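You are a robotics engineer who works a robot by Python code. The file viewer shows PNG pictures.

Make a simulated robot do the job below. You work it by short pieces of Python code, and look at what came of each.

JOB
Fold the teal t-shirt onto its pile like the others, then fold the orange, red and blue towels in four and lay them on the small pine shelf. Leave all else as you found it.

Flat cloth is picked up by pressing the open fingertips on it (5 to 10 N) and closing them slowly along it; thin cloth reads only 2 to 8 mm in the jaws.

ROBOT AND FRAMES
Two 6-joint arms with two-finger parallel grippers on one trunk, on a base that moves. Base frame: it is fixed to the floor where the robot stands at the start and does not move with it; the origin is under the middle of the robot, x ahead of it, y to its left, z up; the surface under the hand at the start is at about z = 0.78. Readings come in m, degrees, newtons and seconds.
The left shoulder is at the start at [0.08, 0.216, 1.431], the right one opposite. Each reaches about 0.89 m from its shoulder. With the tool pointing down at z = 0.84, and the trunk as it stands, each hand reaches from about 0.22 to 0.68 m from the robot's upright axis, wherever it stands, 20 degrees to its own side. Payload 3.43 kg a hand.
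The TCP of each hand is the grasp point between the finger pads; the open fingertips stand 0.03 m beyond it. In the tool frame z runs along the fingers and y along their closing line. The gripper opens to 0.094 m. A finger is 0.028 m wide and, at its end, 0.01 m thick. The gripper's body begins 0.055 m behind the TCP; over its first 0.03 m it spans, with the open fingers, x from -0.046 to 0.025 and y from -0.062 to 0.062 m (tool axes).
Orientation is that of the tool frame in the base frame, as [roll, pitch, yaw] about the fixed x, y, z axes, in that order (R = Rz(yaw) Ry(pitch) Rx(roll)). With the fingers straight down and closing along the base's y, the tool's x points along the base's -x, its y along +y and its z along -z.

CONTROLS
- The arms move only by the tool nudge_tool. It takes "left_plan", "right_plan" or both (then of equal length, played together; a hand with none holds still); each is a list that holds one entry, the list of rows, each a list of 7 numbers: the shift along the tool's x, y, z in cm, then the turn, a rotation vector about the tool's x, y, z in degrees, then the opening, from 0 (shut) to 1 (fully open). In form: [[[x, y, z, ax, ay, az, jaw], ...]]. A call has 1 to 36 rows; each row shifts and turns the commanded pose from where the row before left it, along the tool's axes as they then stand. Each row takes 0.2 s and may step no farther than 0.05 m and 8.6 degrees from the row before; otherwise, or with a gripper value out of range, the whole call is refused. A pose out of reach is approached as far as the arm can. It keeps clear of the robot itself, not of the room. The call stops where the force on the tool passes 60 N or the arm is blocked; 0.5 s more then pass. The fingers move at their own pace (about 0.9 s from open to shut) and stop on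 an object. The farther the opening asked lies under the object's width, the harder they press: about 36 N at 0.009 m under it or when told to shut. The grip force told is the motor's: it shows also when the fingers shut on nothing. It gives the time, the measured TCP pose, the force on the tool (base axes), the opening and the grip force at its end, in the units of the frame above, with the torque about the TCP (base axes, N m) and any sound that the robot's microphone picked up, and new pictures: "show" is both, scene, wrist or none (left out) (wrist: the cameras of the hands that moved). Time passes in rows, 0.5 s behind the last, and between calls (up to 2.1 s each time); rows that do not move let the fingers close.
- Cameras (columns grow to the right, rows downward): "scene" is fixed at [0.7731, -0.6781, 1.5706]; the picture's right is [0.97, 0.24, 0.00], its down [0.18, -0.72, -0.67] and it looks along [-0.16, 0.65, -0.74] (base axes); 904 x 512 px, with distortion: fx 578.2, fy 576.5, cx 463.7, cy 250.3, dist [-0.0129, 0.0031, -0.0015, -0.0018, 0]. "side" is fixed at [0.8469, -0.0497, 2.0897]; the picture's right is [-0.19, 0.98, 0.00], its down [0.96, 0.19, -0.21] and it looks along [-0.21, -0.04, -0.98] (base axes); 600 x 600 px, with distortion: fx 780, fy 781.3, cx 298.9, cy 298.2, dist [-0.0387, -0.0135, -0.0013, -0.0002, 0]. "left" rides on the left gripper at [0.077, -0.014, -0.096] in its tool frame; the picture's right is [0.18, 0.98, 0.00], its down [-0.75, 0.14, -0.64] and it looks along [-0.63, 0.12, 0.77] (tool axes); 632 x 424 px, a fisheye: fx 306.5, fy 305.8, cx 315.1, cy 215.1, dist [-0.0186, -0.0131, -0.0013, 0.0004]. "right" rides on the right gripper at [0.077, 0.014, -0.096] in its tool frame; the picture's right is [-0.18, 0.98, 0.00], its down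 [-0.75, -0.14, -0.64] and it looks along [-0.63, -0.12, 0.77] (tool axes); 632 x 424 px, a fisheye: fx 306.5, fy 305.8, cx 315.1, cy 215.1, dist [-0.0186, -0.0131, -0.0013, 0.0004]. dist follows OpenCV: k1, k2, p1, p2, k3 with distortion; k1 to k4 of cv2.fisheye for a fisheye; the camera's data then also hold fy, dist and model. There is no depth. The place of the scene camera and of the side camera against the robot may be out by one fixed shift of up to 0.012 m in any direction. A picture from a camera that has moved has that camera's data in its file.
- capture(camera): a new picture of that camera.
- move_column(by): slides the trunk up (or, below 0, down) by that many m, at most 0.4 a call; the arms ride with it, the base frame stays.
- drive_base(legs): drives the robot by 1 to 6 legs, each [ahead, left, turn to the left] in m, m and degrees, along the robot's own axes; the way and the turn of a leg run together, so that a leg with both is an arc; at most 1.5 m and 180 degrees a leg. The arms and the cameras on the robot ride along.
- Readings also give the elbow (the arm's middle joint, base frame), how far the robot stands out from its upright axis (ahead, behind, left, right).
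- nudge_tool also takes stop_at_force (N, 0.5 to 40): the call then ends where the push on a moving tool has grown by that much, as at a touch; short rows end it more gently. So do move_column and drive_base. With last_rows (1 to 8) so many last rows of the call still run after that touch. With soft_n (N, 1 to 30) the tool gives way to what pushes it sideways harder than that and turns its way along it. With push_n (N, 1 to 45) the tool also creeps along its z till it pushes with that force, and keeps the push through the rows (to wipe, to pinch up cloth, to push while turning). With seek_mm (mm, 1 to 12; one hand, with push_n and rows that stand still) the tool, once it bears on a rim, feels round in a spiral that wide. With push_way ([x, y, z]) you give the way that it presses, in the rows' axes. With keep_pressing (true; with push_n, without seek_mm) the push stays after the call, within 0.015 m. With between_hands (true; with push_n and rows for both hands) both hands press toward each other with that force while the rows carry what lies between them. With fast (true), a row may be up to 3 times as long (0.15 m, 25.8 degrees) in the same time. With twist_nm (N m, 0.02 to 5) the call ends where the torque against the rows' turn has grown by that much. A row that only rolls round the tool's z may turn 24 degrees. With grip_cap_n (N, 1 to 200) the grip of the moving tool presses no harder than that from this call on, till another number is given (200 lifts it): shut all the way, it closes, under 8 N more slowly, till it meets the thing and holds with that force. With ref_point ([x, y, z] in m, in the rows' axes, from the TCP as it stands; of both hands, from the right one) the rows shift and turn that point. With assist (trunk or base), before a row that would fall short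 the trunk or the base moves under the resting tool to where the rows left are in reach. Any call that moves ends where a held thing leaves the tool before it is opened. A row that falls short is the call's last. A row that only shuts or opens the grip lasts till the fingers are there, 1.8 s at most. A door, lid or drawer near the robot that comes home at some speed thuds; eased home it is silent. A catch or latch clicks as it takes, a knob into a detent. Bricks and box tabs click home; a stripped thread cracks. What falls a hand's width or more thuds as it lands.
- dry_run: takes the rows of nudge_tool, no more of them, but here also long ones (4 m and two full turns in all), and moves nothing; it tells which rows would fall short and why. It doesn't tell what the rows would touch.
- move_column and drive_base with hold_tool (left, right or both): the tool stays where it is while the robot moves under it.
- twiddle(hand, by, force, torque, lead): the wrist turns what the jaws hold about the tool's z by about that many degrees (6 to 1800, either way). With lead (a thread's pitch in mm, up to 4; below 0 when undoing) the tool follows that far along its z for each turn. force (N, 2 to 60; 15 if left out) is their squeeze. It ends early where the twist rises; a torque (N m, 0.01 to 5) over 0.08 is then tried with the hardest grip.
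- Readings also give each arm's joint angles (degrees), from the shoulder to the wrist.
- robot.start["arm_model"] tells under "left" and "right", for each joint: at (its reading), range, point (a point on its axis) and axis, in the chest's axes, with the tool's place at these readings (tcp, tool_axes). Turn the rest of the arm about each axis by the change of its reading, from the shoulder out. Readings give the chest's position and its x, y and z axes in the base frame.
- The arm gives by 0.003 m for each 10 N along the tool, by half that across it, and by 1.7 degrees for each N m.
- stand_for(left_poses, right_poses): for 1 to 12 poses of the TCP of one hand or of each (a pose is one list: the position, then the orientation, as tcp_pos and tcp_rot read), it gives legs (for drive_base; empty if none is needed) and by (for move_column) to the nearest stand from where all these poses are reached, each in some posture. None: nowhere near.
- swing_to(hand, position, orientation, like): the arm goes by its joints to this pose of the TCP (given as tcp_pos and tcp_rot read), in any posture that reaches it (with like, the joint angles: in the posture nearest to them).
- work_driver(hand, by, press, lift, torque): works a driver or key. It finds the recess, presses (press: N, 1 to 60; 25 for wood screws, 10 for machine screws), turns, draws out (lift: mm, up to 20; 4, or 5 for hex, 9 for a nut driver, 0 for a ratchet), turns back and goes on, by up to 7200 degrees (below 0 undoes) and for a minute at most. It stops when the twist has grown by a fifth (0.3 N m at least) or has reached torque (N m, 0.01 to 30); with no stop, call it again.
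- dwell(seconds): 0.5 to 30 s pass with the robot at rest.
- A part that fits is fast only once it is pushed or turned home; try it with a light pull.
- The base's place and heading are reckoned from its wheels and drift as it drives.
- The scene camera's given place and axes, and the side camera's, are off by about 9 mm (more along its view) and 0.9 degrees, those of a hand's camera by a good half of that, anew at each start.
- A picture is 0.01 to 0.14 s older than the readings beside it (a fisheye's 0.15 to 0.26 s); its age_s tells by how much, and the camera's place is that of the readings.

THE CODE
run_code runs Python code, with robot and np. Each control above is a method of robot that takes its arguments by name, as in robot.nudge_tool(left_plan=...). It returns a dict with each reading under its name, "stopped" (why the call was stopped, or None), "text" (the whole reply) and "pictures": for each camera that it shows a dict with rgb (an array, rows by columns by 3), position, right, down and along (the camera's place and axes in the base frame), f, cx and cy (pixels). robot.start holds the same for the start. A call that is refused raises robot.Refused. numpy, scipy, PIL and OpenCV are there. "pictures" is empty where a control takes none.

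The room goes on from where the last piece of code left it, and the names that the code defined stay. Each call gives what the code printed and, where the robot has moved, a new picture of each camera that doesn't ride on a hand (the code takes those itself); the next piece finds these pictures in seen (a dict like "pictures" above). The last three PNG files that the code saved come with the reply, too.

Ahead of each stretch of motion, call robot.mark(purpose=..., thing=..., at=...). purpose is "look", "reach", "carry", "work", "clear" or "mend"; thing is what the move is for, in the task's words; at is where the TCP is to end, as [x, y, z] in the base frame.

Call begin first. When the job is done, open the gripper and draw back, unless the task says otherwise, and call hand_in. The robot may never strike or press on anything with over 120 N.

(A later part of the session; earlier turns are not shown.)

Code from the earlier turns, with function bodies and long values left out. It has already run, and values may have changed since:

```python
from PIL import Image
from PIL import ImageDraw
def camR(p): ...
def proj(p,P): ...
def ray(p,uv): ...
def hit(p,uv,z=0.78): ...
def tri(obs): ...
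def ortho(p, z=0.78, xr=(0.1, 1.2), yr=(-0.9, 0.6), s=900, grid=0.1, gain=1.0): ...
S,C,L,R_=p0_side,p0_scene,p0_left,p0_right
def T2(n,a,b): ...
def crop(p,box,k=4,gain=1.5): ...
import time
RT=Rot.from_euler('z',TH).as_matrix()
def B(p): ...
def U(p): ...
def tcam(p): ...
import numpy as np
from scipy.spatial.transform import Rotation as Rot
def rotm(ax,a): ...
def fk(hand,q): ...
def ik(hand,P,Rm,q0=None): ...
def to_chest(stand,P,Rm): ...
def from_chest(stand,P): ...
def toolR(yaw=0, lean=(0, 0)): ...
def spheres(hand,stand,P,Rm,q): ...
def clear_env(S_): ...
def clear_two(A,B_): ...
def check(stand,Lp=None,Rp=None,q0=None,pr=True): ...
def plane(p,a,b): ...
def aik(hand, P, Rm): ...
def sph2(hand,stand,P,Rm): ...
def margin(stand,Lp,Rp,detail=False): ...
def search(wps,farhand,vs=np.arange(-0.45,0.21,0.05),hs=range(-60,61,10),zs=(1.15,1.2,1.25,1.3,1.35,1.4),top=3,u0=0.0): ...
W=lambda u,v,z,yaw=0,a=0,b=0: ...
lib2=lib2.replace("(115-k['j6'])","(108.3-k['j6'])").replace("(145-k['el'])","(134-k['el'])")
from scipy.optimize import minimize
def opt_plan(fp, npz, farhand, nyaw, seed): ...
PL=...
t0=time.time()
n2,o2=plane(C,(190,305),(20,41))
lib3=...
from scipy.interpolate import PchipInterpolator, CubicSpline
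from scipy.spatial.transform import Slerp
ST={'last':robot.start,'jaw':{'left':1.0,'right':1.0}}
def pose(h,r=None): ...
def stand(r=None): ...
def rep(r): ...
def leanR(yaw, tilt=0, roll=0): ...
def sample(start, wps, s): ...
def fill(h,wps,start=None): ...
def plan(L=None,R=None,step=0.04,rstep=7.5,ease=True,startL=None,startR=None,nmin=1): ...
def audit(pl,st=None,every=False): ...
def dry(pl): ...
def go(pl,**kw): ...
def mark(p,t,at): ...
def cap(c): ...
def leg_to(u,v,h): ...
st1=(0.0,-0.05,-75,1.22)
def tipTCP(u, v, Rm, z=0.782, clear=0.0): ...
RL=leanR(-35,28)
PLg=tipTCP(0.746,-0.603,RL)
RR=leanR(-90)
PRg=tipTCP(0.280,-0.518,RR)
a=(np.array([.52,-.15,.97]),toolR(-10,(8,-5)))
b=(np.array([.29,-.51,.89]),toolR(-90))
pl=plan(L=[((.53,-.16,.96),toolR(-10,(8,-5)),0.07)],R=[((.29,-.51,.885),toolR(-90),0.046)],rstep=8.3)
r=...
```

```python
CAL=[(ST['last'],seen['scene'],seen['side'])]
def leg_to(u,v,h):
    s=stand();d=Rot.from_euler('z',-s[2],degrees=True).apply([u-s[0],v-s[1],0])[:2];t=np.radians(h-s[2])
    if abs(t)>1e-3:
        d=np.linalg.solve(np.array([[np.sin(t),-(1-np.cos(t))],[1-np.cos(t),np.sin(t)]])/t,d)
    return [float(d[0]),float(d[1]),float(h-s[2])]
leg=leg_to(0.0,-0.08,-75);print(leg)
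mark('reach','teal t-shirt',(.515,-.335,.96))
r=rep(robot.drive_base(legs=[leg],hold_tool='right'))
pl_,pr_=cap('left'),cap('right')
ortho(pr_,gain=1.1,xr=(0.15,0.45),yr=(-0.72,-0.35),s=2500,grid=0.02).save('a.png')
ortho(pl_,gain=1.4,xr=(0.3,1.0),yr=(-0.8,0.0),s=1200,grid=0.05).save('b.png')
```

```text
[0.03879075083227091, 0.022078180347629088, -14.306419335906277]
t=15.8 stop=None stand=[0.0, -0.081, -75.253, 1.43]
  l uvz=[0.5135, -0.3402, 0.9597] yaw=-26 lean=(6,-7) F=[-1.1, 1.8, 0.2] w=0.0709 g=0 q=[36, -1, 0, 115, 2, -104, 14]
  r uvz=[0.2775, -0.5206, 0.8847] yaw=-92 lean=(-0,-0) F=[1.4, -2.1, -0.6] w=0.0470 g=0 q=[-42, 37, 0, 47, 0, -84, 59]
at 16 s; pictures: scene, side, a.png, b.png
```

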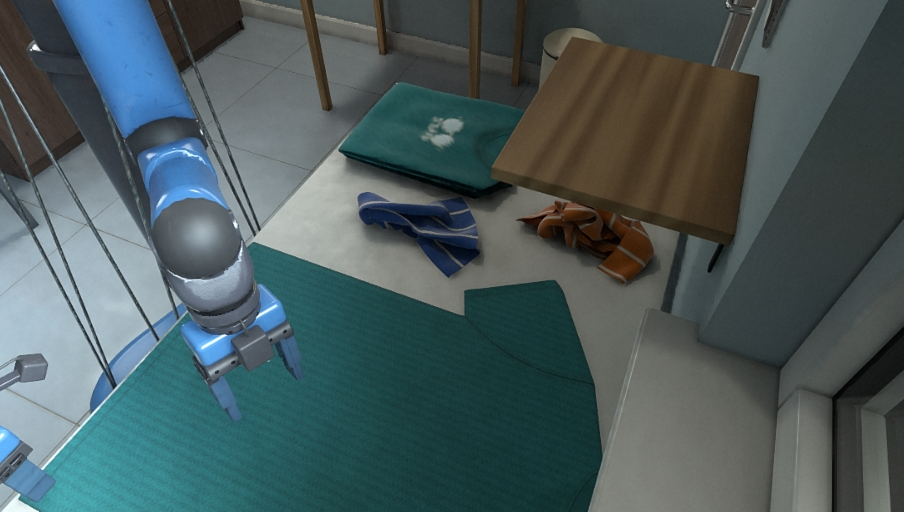

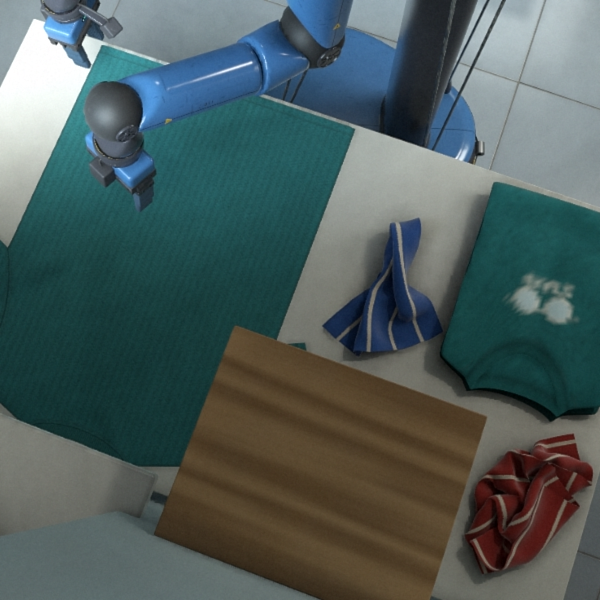

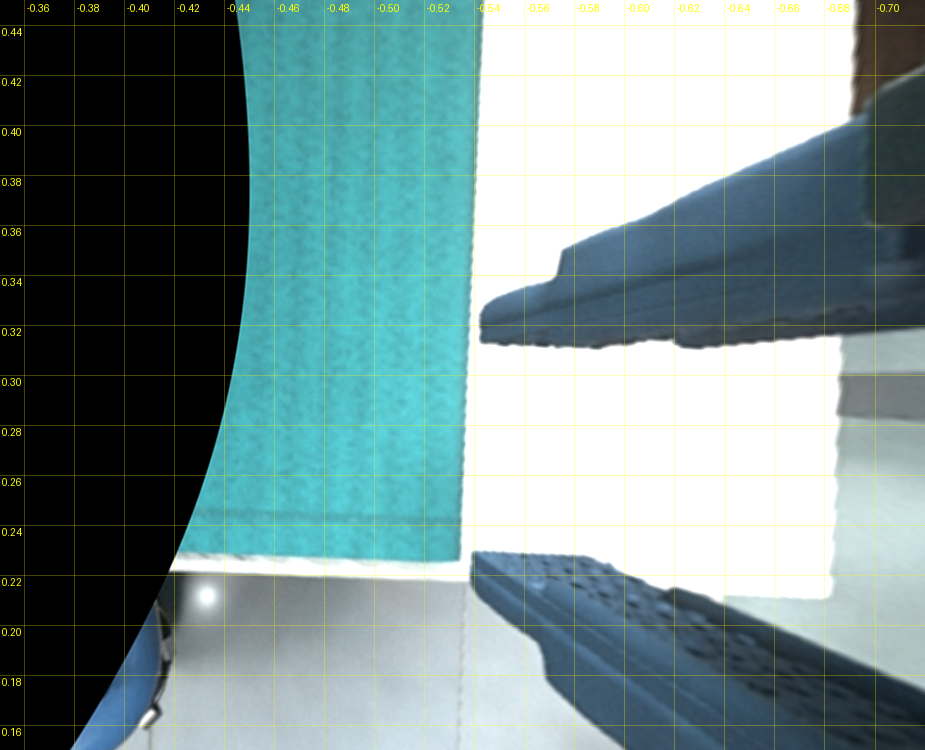

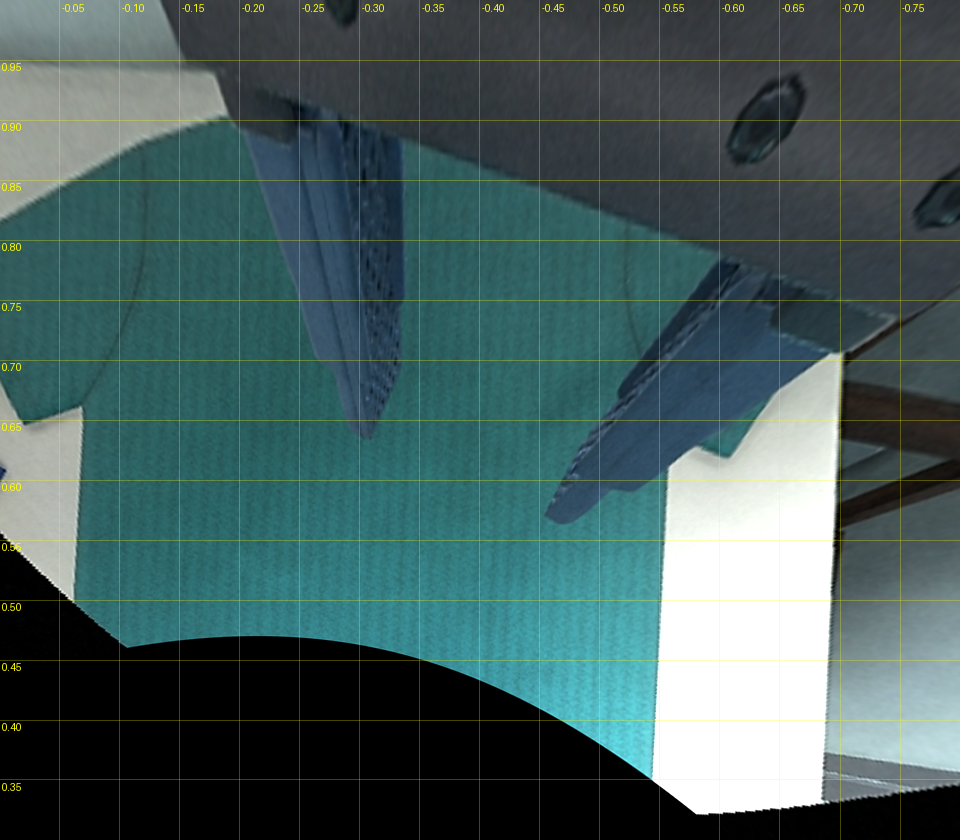

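```python
lib4=r'''
DR={'a':0.0,'t':np.zeros(3)}
def DRm(): return Rot.from_euler('z',DR['a'],degrees=True).as_matrix()
def pose(h,r=None):
    r=r or ST['last'];return DRm()@U(r[h+'_tcp_pos'])+DR['t'],DRm()@RT.T@Rot.from_euler('xyz',r[h+'_tcp_rot'],degrees=True).as_matrix()
def stand(r=None):
    r=r or ST['last'];c=DRm()@U(r['chest position'])+DR['t'];ax=DRm()@U(r['chest axes'][0]);return (c[0],c[1],np.degrees(np.arctan2(ax[1],ax[0])),c[2])
FIX={}
def cap(c):
    p=tcam(robot.capture(camera=c)['pictures'][c])
    if c in('left','right'):
        for k in ['position','right','down','along']: p[k]=DRm()@p[k]
        p['position']=p['position']+DR['t']
    elif c in FIX: p.update(FIX[c])
    return p
def refit(seen_pts,true_pts):
    # points as measured with the present correction -> where they truly are
    a=np.array(seen_pts,float)[:,:2];b=np.array(true_pts,float)[:,:2];ca,cb=a.mean(0),b.mean(0)
    H=(a-ca).T@(b-cb);th=np.arctan2(H[0,1]-H[1,0],H[0,0]+H[1,1]) if len(a)>1 else 0.
    Rz=Rot.from_euler('z',th).as_matrix();t=np.r_[cb,0]-Rz@np.r_[ca,0]
    DR['a']+=np.degrees(th);DR['t']=Rz@DR['t']+t
    print('drift',round(DR['a'],2),DR['t'].round(4),'res',((a@Rz[:2,:2].T+t[:2])-b).round(4).tolist())
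def drawtool(I,p,h,k=1,off=(0,0)):
    P,Rm=pose(h);w=ST['last'][h+'_grip_width']/2;D=ImageDraw.Draw(I)
    for y in (-w,w):
        for x in (-.012,.012):
            u,v=(proj(p,P+Rm@[x,y,0.03])-off+.5)*k;D.ellipse([u-2,v-2,u+2,v+2],fill=(255,0,0))
    return I
'''
open('lib4.py','w').write(lib4);exec(lib4)
DR['a']=2.4;DR['t']=np.array([-0.003,-0.003,0])
CAL.append((ST['last'],seen['scene'],seen['side']))
rep(ST['last'])
RL=leanR(-35,28)
pl=plan(L=[((.70,-.565,.925),RL,0.048)],R=[((.283,-.517,.86),toolR(-90),0.046)])
audit(pl);dry(pl)
mark('reach','teal t-shirt',(.70,-.565,.925))
r=go(pl)
if not r['stopped']:
    r=rep(robot.move_column(by=-0.18,hold_tool='both'))
pl_,pr_=cap('left'),cap('right')
ortho(pr_,gain=1.0,xr=(0.15,0.45),yr=(-0.72,-0.35),s=2500,grid=0.02).save('a.png')
ortho(pl_,gain=1.4,xr=(0.5,1.0),yr=(-0.8,-0.3),s=2000,grid=0.02).save('b.png')
Image.fromarray(pl_['rgb']).resize((1264,848),Image.LANCZOS).save('c.png')
```

```text
t=15.8 stop=None stand=[0.001, -0.084, -72.853, 1.43]
  l uvz=[0.5243, -0.3214, 0.9597] yaw=-24 lean=(7,-7) F=[-1.1, 1.8, 0.2] w=0.0709 g=0 q=[36, -1, 0, 115, 2, -104, 14]
  r uvz=[0.2961, -0.5115, 0.8847] yaw=-90 lean=(-0,-0) F=[1.4, -2.1, -0.6] w=0.0470 g=0 q=[-42, 37, 0, 47, 0, -84, 59]
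rows 9 tightest [((0.022, 8), 'rightreach'), ((0.027, 9), 'leftreach'), ((0.042, 0), 'leftj6'), ((0.059, 0), 'rightcol')]
DRY every row is in reach
t=18.0 stop=None stand=[0.001, -0.083, -72.813, 1.43]
  l uvz=[0.7004, -0.5645, 0.9253] yaw=-35 lean=(24,-17) F=[-1.6, 1.6, -1.9] w=0.0480 g=0 q=[26, 39, 0, 46, -7, -58, 14]
  r uvz=[0.2831, -0.5163, 0.8602] yaw=-90 lean=(0,-0) F=[1.3, 0.2, -1.0] w=0.0470 g=0 q=[-41, 36, 0, 44, 0, -80, 58]
  left joints allow a turn about the tool's z of: [180.0, -150.0]
  right joints allow a turn about the tool's z of: [110.0, -230.0]
t=21.0 stop=None stand=[0.001, -0.084, -72.813, 1.253]
  l uvz=[0.7008, -0.5646, 0.9264] yaw=-35 lean=(24,-17) F=[0.8, 1.4, -0.6] w=0.0480 g=0 q=[26, 41, 0, 74, -6, -88, 10]
  r uvz=[0.2839, -0.5169, 0.8612] yaw=-90 lean=(0,-0) F=[1.6, 0.7, -1.3] w=0.0470 g=0 q=[-41, 36, 0, 77, 0, -112, 58]
at 21 s; pictures: scene, side, a.png, b.png, c.png
```

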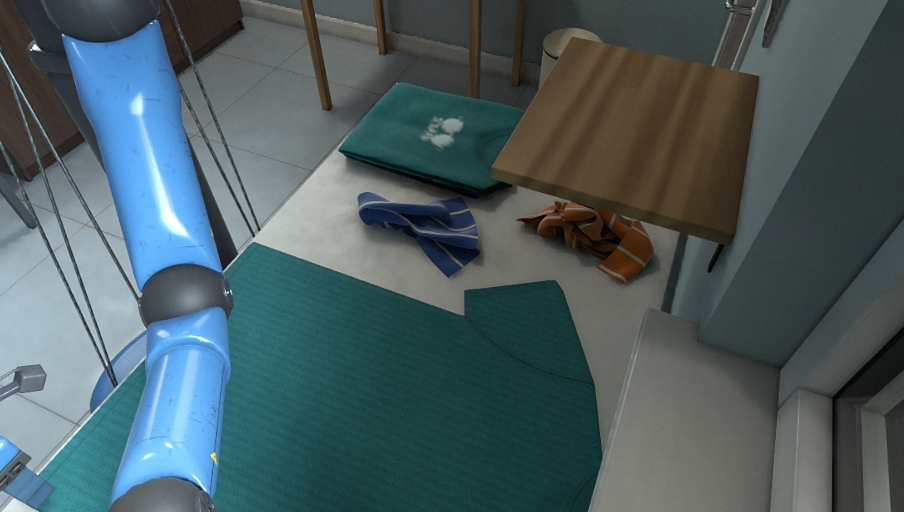

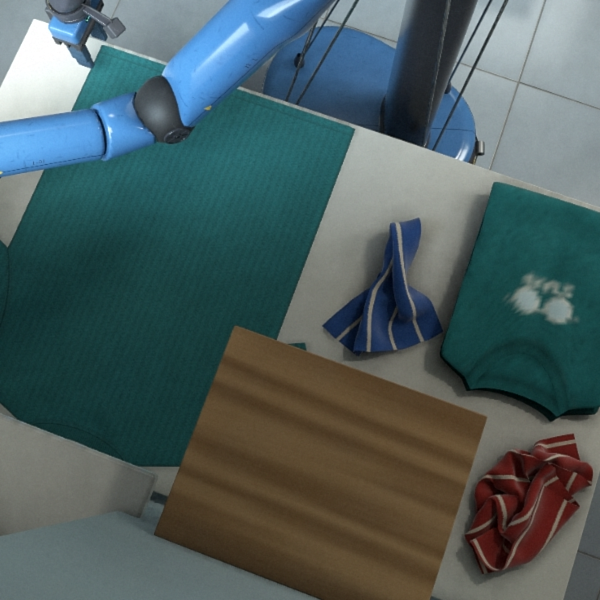

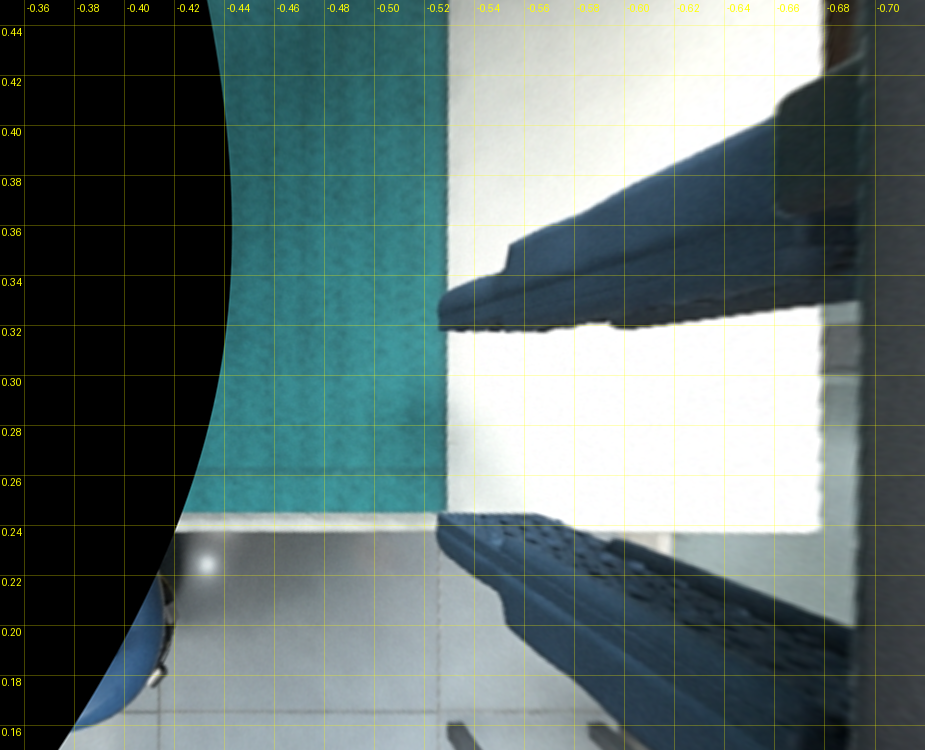

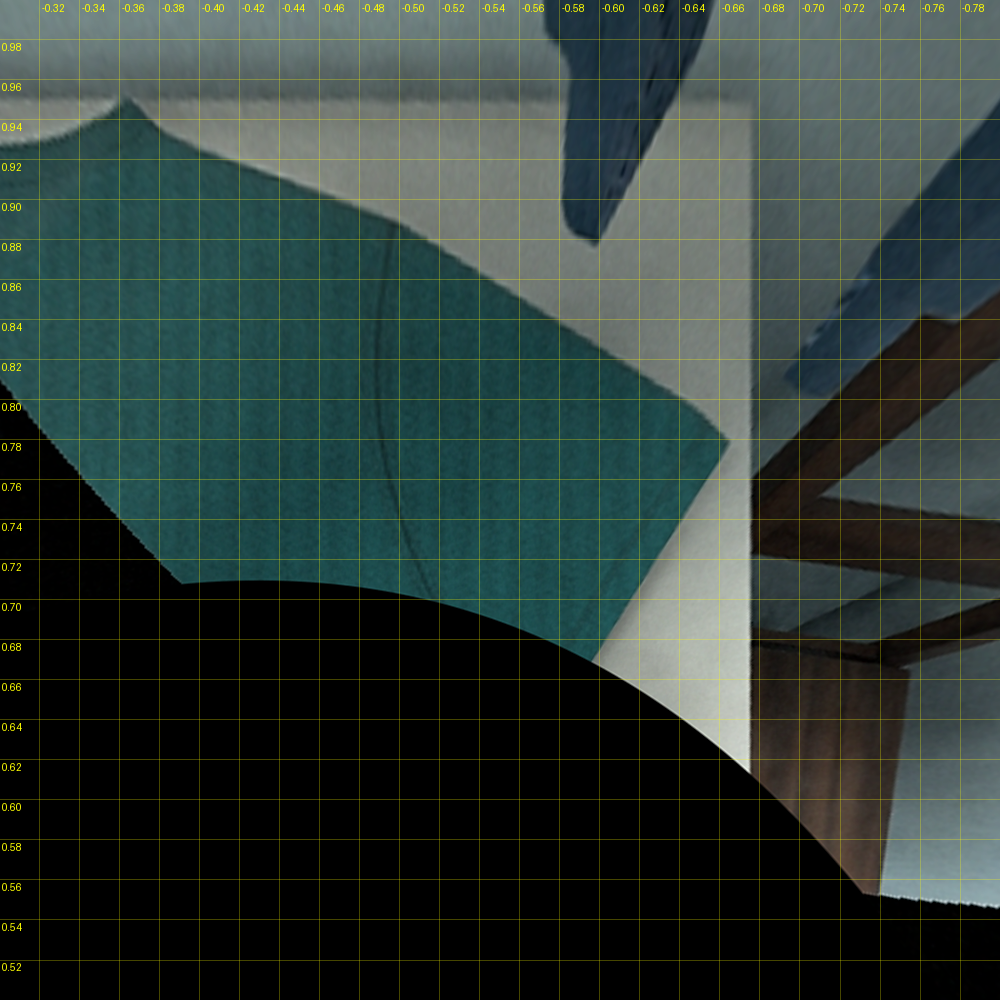

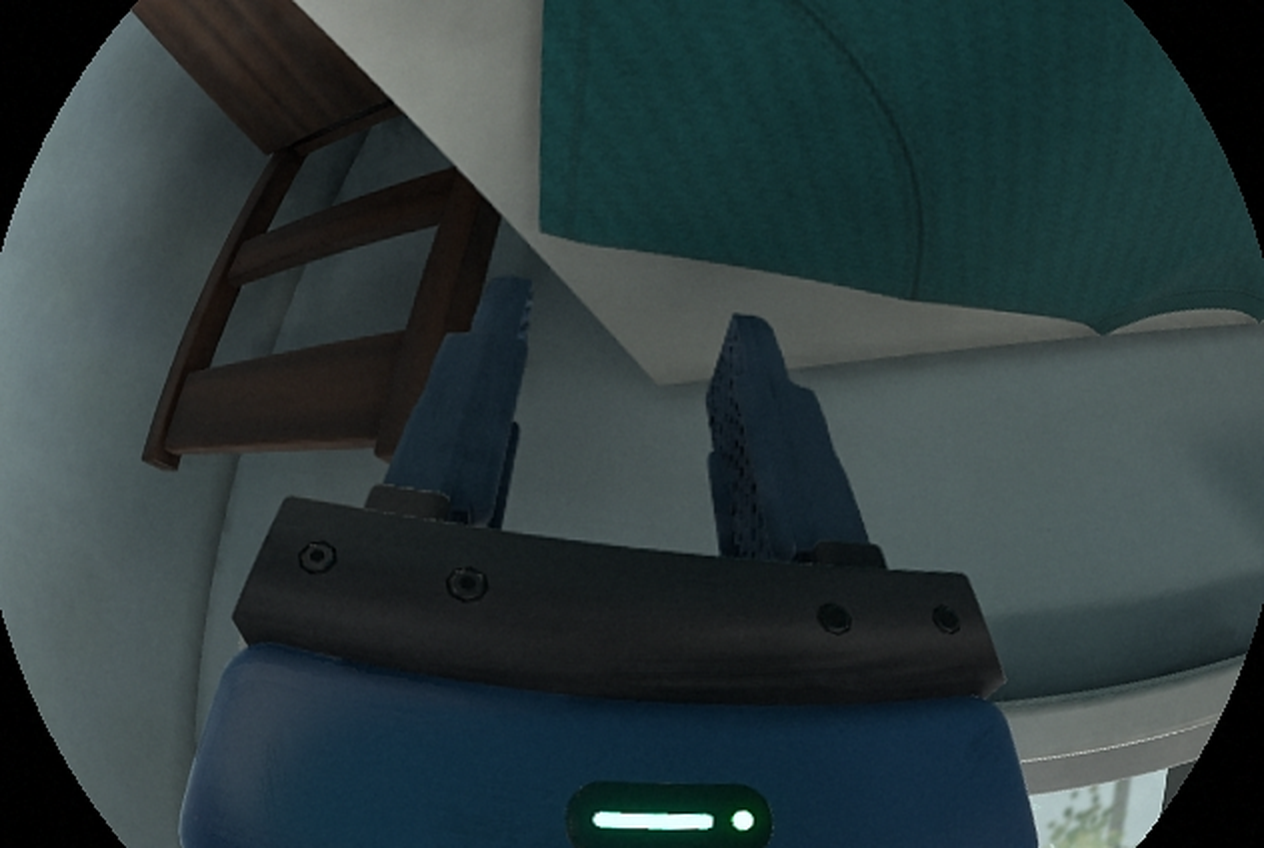

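```python
RL=leanR(-32,27);RR=toolR(-90)
PLg=tipTCP(0.750,-0.604,RL,clear=0.006);PRg=tipTCP(0.283,-0.516,RR,clear=0.006)
pl=plan(L=[(PLg+[-0.004,0.003,0.035],RL),(PLg,RL)],R=[(PRg+[0,0,0.015],RR),(PRg,RR)])
audit(pl);dry(pl)
mark('reach','teal t-shirt',PLg)
r=go(pl)
def still(h,n): return [[[0,0,0,0,0,0,float(ST['jaw'][h])] for i in range(n)]]
if not r['stopped']:
    r=rep(robot.nudge_tool(left_plan=still('left',4),right_plan=still('right',4),push_n=7));print(r['text'])
pl_,pr_=cap('left'),cap('right')
def two(a,b,g=(1.4,1.0)):
    return Image.fromarray(np.hstack([np.clip(a['rgb']*g[0],0,255).astype(np.uint8),np.clip(b['rgb']*g[1],0,255).astype(np.uint8)])).resize((1896,636),Image.LANCZOS)
two(pl_,pr_).save('a.png')
```

```text
rows 5 tightest [((0.011, 0), 'rightj6'), ((0.011, 5), 'leftreach'), ((0.061, 1), 'rightcol')]
DRY every row is in reach
t=22.4 stop=None stand=[0.001, -0.084, -72.813, 1.253]
  l uvz=[0.7379, -0.5965, 0.8191] yaw=-32 lean=(23,-15) F=[0.2, -0.1, -0.4] w=0.0480 g=0 q=[26, 52, 0, 35, -8, -61, 17]
  r uvz=[0.2826, -0.5158, 0.8172] yaw=-90 lean=(-0,-0) F=[-0.1, 0.5, 0.6] w=0.0470 g=0 q=[-41, 34, 0, 72, 0, -106, 58]
  left joints allow a turn about the tool's z of: [190.0, -150.0]
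  right joints allow a turn about the tool's z of: [110.0, -230.0]
t=23.7 stop=None stand=[-0.0, -0.082, -72.813, 1.253]
  l uvz=[0.741, -0.5982, 0.8145] yaw=-32 lean=(24,-15) F=[-3.5, 1.2, 4.1] w=0.0480 g=0 q=[26, 54, 0, 29, -8, -57, 17]
  r uvz=[0.2827, -0.5156, 0.8123] yaw=-90 lean=(-0,-0) F=[1.3, -0.9, 5.8] w=0.0459 g=0 q=[-41, 34, 0, 70, 0, -105, 58]
  left_mean force: [-2.29, 0.6, 1.53]
  right_mean force: [0.84, -0.88, 3.67]
  left joints allow a turn about the tool's z of: [190.0, -150.0]
  right joints allow a turn about the tool's z of: [110.0, -230.0]
time: 23.7
left_tcp_pos: [0.6142, -0.7284, 0.8145]
left_tcp_rot: [179.9, 27.2, 136.7]
left_contact_force: [-3.3, 1.7, 4.1]
left_mean force: [-2.29, 0.6, 1.53]
left_moment: [-0.13, -0.32, 0.16]
left_grip_width: 0.048
left_grip_force: 0.0
left_joint angles: [26.4, 54.0, 0.0, 29.2, -7.8, -57.1, 17.0]
left_elbow: [0.38, -0.402, 1.07]
right_tcp_pos: [0.1807, -0.5583, 0.8123]
right_tcp_rot: [-179.7, 0.1, 78.8]
right_contact_force: [1.1, -1.1, 5.8]
right_mean force: [0.84, -0.88, 3.67]
right_moment: [0.3, 0.08, 0.01]
right_grip_width: 0.0459
right_grip_force: 0.1
right_joint angles: [-40.7, 34.0, 0.0, 70.4, -0.3, -104.7, 57.8]
right_elbow: [-0.048, -0.342, 0.973]
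left joints allow a turn about the tool's z of: [190.0, -150.0]
right joints allow a turn about the tool's z of: [110.0, -230.0]
trunk travel left (down, up): [-0.582, 0.258]
robot x, y, heading: [-0.0133, -0.0795, -84.1]
stands out: [0.75, 0.38, 0.6, 0.36]
chest position: [-0.0126, -0.0784, 1.2529]
chest axes: [[0.1043, -0.9945, 0.0009], [0.9945, 0.1043, 0.0005], [-0.0006, 0.0009, 1.0]]
at 24 s; pictures: scene, side, a.png
```

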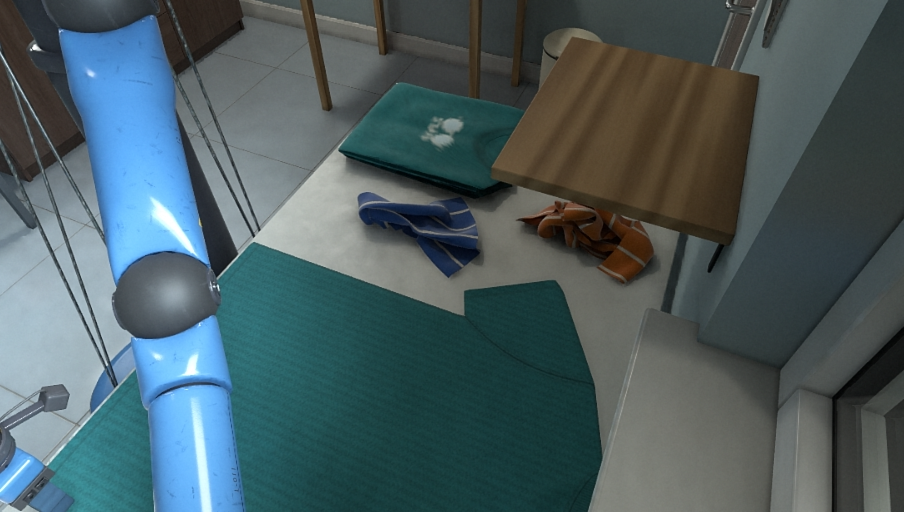

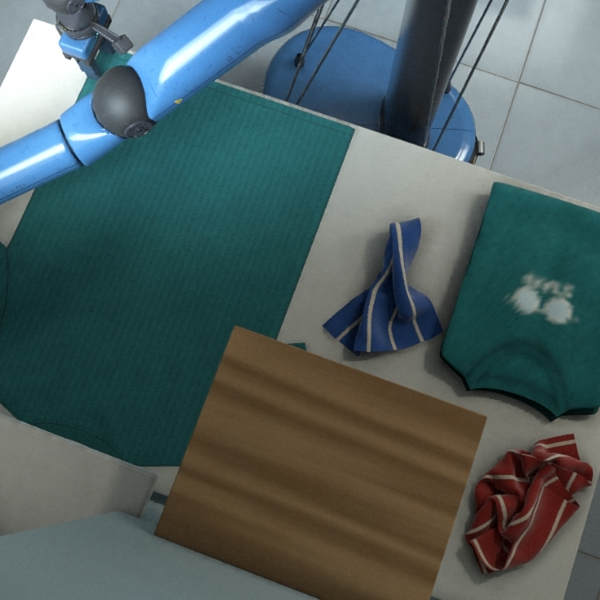

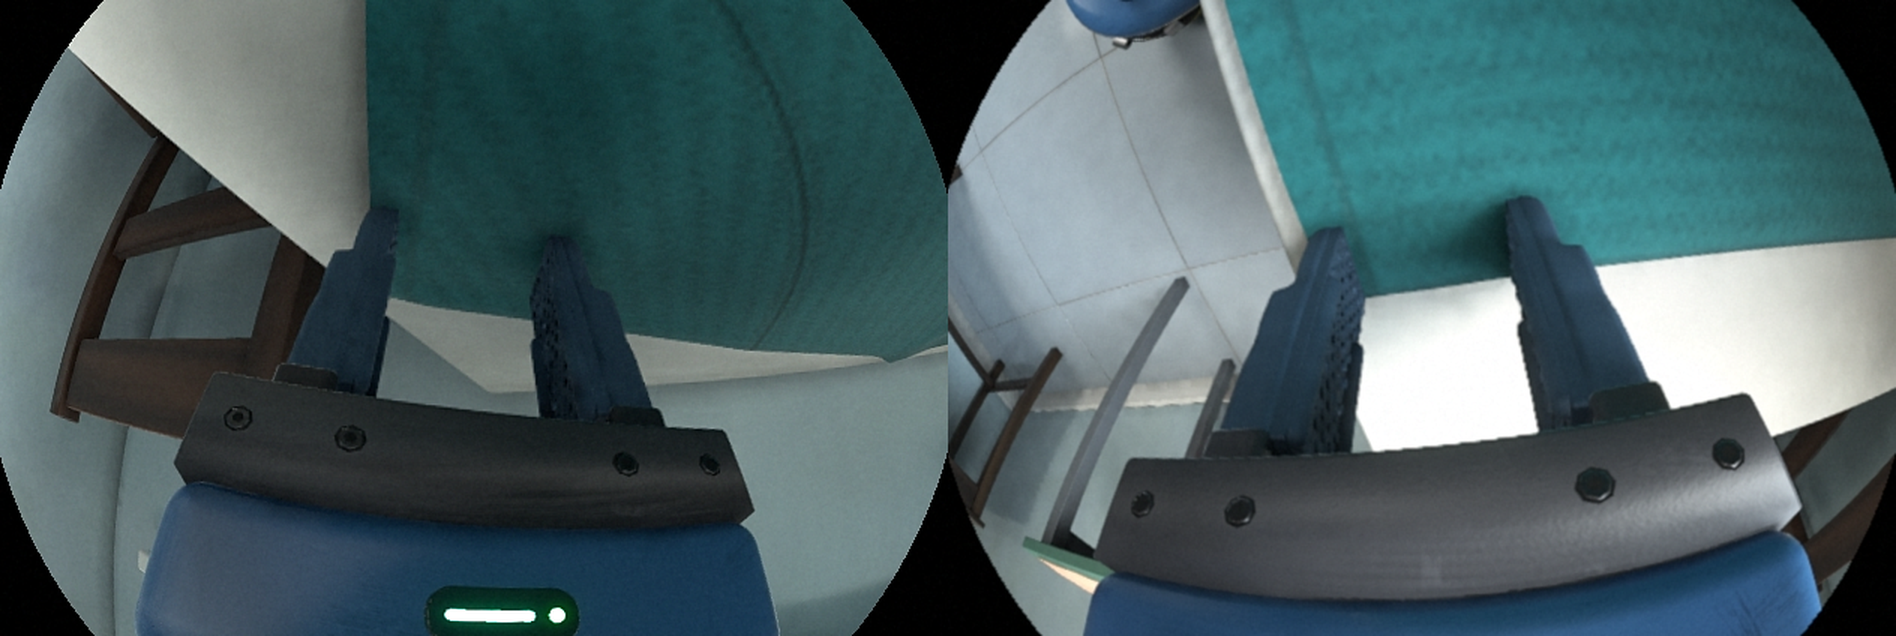

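```python
def close_rows(h,sh=1.0,n=6,pre=1):
    w0=ST['jaw'][h]*0.094;ws=list(np.linspace(w0,0.014,n)[1:])+[0.0];rows=[[0,0,0,0,0,0,w0/0.094] for i in range(pre)];p=w0
    for w in ws:
        rows.append([0,float(sh*(p-max(w,0.004))/2*100),0,0,0,0,float(w/0.094)]);p=w
    return rows+[[0,0,0,0,0,0,0.0]]*2
def pinch(sh,push=7,pre=1,**kw):
    r=robot.nudge_tool(**{h+'_plan':[close_rows(h,s,pre=pre)] for h,s in sh.items()},push_n=push,**kw)
    for h in sh: ST['jaw'][h]=0.0
    return rep(r)
mark('work','teal t-shirt',pose('left')[0])
r=pinch({'left':0.9,'right':0.9})
pl_,pr_=cap('left'),cap('right');two(pl_,pr_).save('a.png')
```

```text
t=25.7 stop=None stand=[-0.001, -0.082, -72.825, 1.253]
  l uvz=[0.7521, -0.5832, 0.8144] yaw=-32 lean=(24,-16) F=[-1.7, -0.7, 7.5] w=0.0053 g=8 q=[28, 52, 0, 32, -6, -58, 15]
  r uvz=[0.2999, -0.5155, 0.8122] yaw=-90 lean=(-0,-0) F=[-2.5, -0.2, 8.3] w=0.0052 g=6 q=[-42, 37, 0, 65, 0, -102, 59]
  left_mean force: [-1.97, -0.74, 7.35]
  right_mean force: [-2.19, 0.0, 8.19]
  left joints allow a turn about the tool's z of: [180.0, -150.0]
  right joints allow a turn about the tool's z of: [110.0, -230.0]
at 26 s; pictures: scene, side, a.png
```

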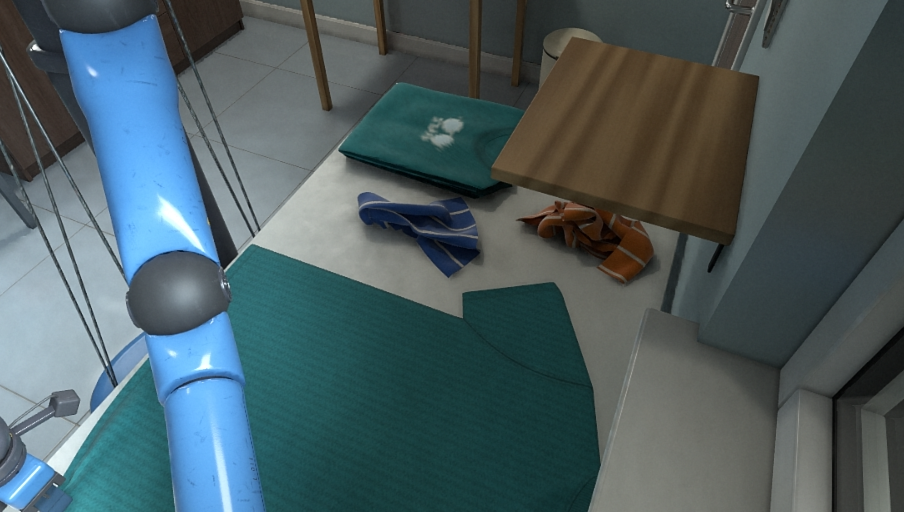

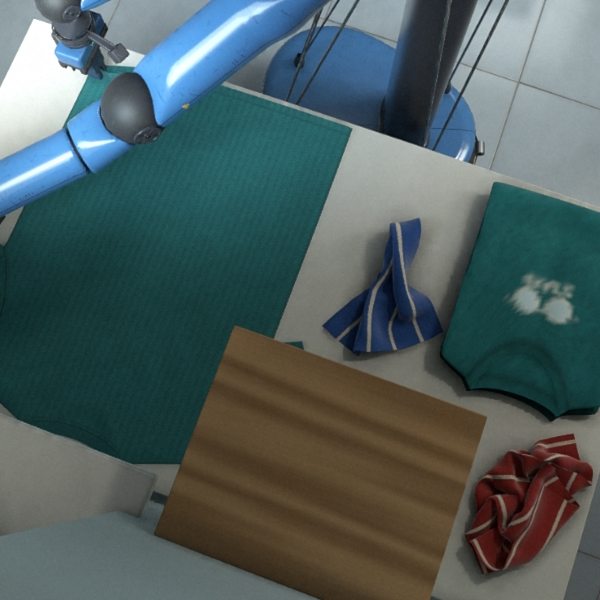

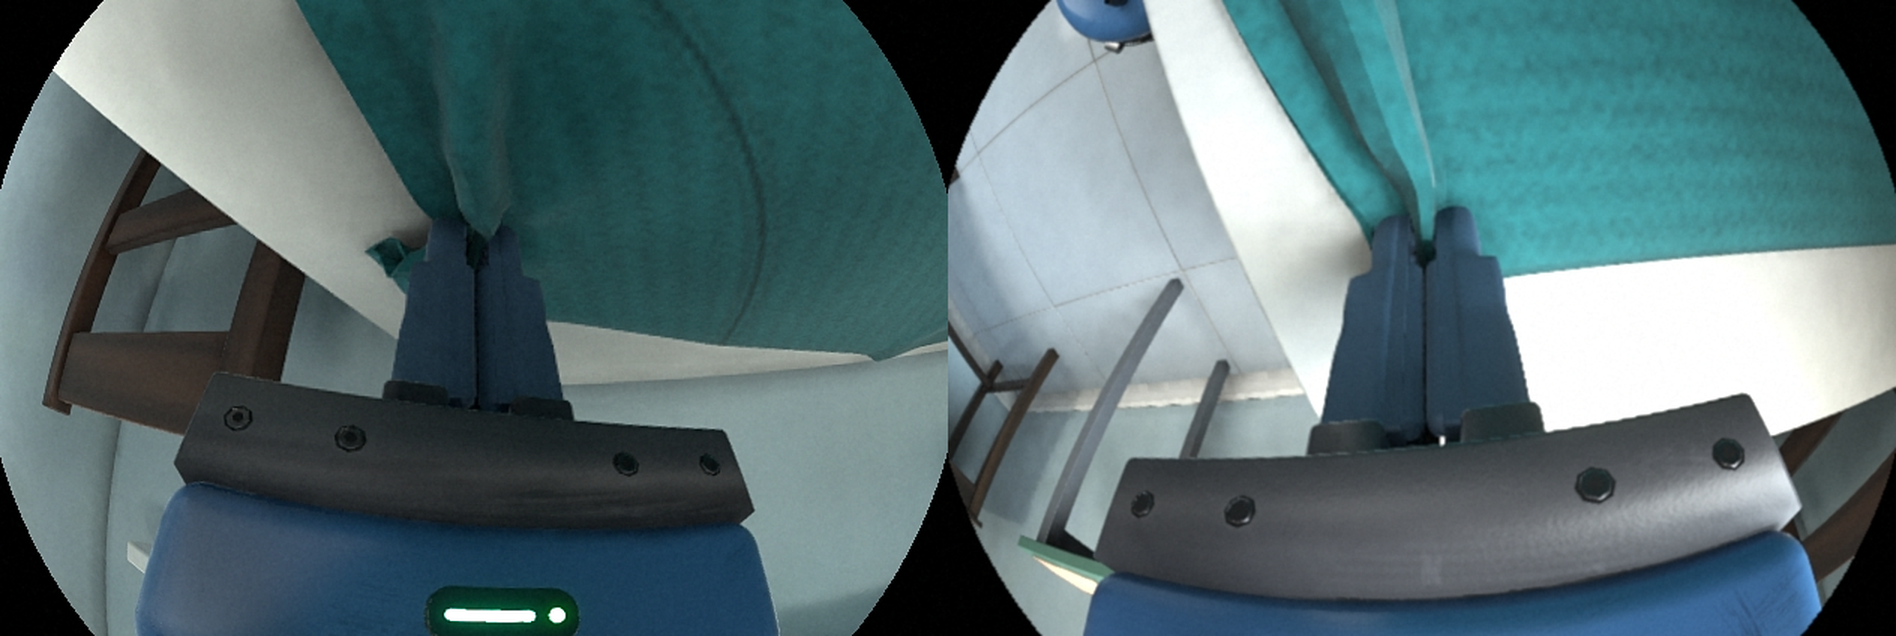

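```python
def tip(h): P,Rm=pose(h);return P+0.03*Rm[:,2]
def TP(u,v,z,Rm,jaw=None): return (np.array([u,v,z])-0.03*Rm[:,2],Rm,jaw)
print(tip('left'),tip('right'))
Lw=[TP(.762,-.545,.855,toolR(-24,(24,-14))),TP(.760,-.44,.915,toolR(-2,(23,-12))),TP(.760,-.335,.872,toolR(17,(21,-14))),TP(.760,-.268,.808,toolR(26,(19,-18)))]
Rw=[TP(.301,-.495,.820,toolR(-90,(6,-4))),TP(.302,-.44,.852,toolR(-90,(12,-9))),TP(.302,-.388,.835,toolR(-90,(11,-13))),TP(.302,-.355,.806,toolR(-90,(8,-16)))]
pl=plan(L=Lw,R=Rw,step=0.028)
audit(pl);d=dry(pl)
if 'every row' in d['text']:
    mark('work','teal t-shirt',Lw[-1][0]);r=go(pl)
    pl_,pr_=cap('left'),cap('right');two(pl_,pr_).save('a.png')
    ortho(cap('side'),gain=1.4,xr=(0.15,1.0),yr=(-0.7,0.2),s=1100,grid=0.05).save('b.png')
```

```text
[ 0.76377631 -0.59068692  0.78781426] [ 0.29981403 -0.51562843  0.78220037]
rows 17 tightest [((0.008, 0), 'leftreach'), ((0.008, 17), 'rightcol'), ((0.027, 7), 'rightj6'), ((0.053, 17), 'two'), ((0.064, 10), 'leftj6')]
DRY right hand would fall short: row 12, 13, 14, 15, 16, 17 (row 12: the arm would meet the robot's body; short by 0.003 m and 0.0 degrees; no clear posture reaches the last pose from here; it does with the base -0.071 m ahead and 0.071 to the left; it does with the tool turned by [29.0, -5.0, 4.0] degrees about the base axes; with assist the robot looks for a place from which the rows are in reach)
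at 26 s; pictures: scene, side
```

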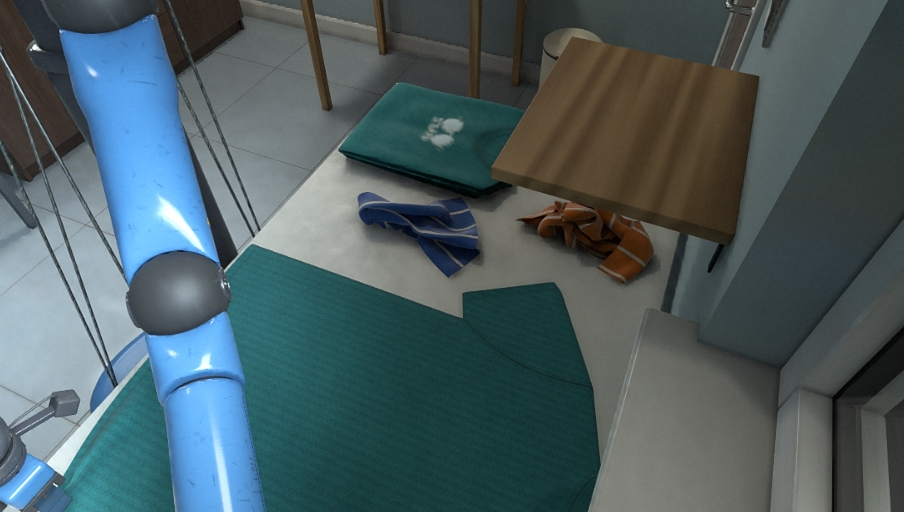

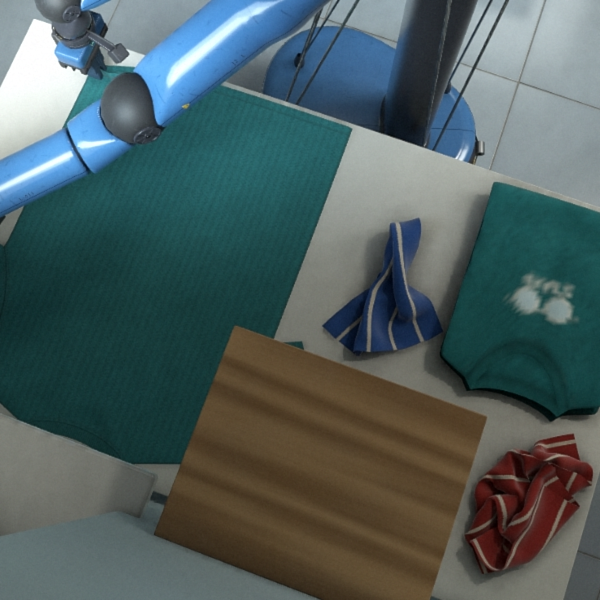

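```python
for i in (10,11,12,13): print(i,margin(stand(),(pl['left']['P'][i],pl['left']['M'][i]),(pl['right']['P'][i],pl['right']['M'][i]),True))
for a,b,uu in ((6,0,.302),(6,4,.302),(6,8,.302),(3,5,.304),(6,12,.302)):
    Rw=[TP(.301,-.495,.820,toolR(-90,(5,-3))),TP(uu,-.44,.850,toolR(-90,(12,-4))),TP(uu,-.388,.832,toolR(-90,(a+5,b*.4))),TP(uu,-.355,.806,toolR(-90,(a,b)))]
    pl=plan(L=Lw,R=Rw,step=0.028);print(a,b);audit(pl);d=dry(pl)
```

```text
10 [(0.028, 'rightj6'), (0.034, 'rightcol'), (0.064, 'leftj6')]
11 [(0.029, 'rightj6'), (0.03, 'rightcol'), (0.065, 'leftj6')]
12 [(0.025, 'rightcol'), (0.031, 'rightj6'), (0.068, 'leftj6')]
13 [(0.021, 'rightcol'), (0.033, 'rightj6'), (0.068, 'two')]
6 0
rows 17 tightest [((0.008, 0), 'leftreach'), ((0.019, 10), 'rightj6'), ((0.027, 17), 'rightcol'), ((0.064, 10), 'leftj6'), ((0.078, 17), 'lefttable')]
DRY every row is in reach
6 4
rows 17 tightest [((0.008, 0), 'leftreach'), ((0.017, 14), 'rightj6'), ((0.032, 16), 'rightcol'), ((0.064, 10), 'leftj6'), ((0.078, 17), 'lefttable')]
DRY every row is in reach
6 8
rows 17 tightest [((0.008, 0), 'leftreach'), ((0.014, 15), 'rightj6'), ((0.035, 17), 'rightcol'), ((0.064, 10), 'leftj6'), ((0.078, 17), 'lefttable')]
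DRY every row is in reach
3 5
rows 17 tightest [((0.008, 0), 'leftreach'), ((0.009, 14), 'rightj6'), ((0.031, 17), 'rightcol'), ((0.064, 10), 'leftj6'), ((0.078, 17), 'lefttable')]
DRY every row is in reach
6 12
rows 17 tightest [((0.008, 0), 'leftreach'), ((0.012, 15), 'rightj6'), ((0.039, 16), 'rightcol'), ((0.064, 10), 'leftj6'), ((0.078, 17), 'lefttable')]
DRY every row is in reach
at 26 s; pictures: scene, side
```

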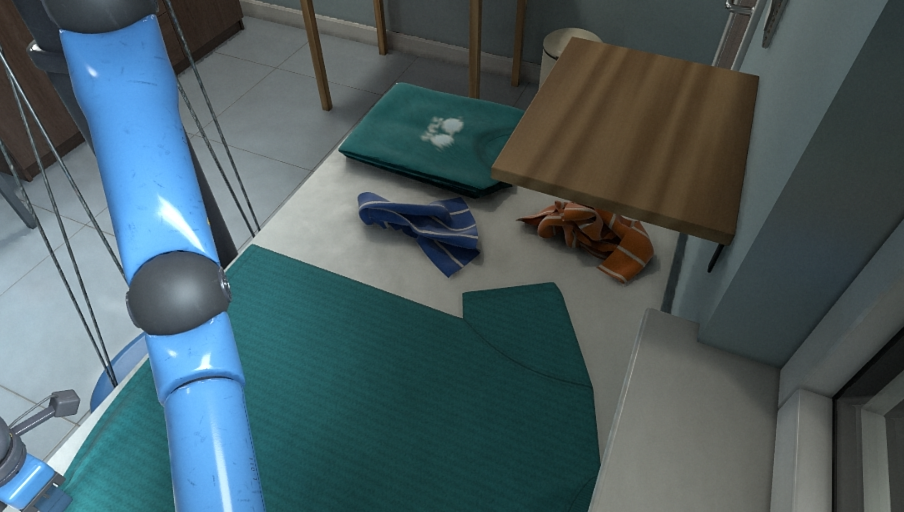

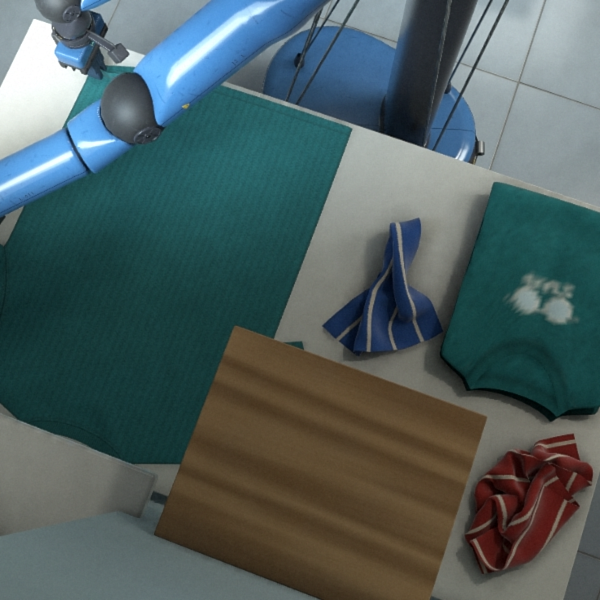

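```python
lib2=lib2.replace("-r[3:]-0.10)","-r[3:]-0.126)");open('lib2.py','w').write(lib2);exec(lib2)
Rw=[TP(.301,-.495,.820,toolR(-90,(5,-3))),TP(.302,-.44,.850,toolR(-90,(12,-4))),TP(.302,-.388,.832,toolR(-90,(10,1))),TP(.302,-.355,.806,toolR(-90,(5,3)))]
pl=plan(L=Lw,R=Rw,step=0.028);audit(pl);d=dry(pl)
if 'every row' in d['text']:
    mark('work','teal t-shirt',Lw[-1][0]);r=go(pl)
    pl_,pr_=cap('left'),cap('right');two(pl_,pr_).save('a.png')
    ortho(cap('side'),gain=1.4,xr=(0.15,1.0),yr=(-0.7,0.2),s=1100,grid=0.05).save('b.png')
```

```text
rows 17 tightest [((0.004, 17), 'rightcol'), ((0.008, 0), 'leftreach'), ((0.015, 14), 'rightj6'), ((0.064, 10), 'leftj6'), ((0.078, 17), 'lefttable')]
DRY every row is in reach
t=29.6 stop=None stand=[0.001, -0.083, -72.819, 1.253]
  l uvz=[0.7506, -0.258, 0.8319] yaw=24 lean=(19,-18) F=[-1.4, 0.9, 0.0] w=0.0050 g=8 q=[60, 20, 0, 93, 12, -91, 41]
  r uvz=[0.3004, -0.3567, 0.8327] yaw=-90 lean=(5,3) F=[1.7, -3.7, -0.7] w=0.0050 g=6 q=[-55, 24, 0, 91, 5, -111, 75]
  left joints allow a turn about the tool's z of: [210.0, -130.0]
  right joints allow a turn about the tool's z of: [90.0, -240.0]
at 30 s; pictures: scene, side, a.png, b.png
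```

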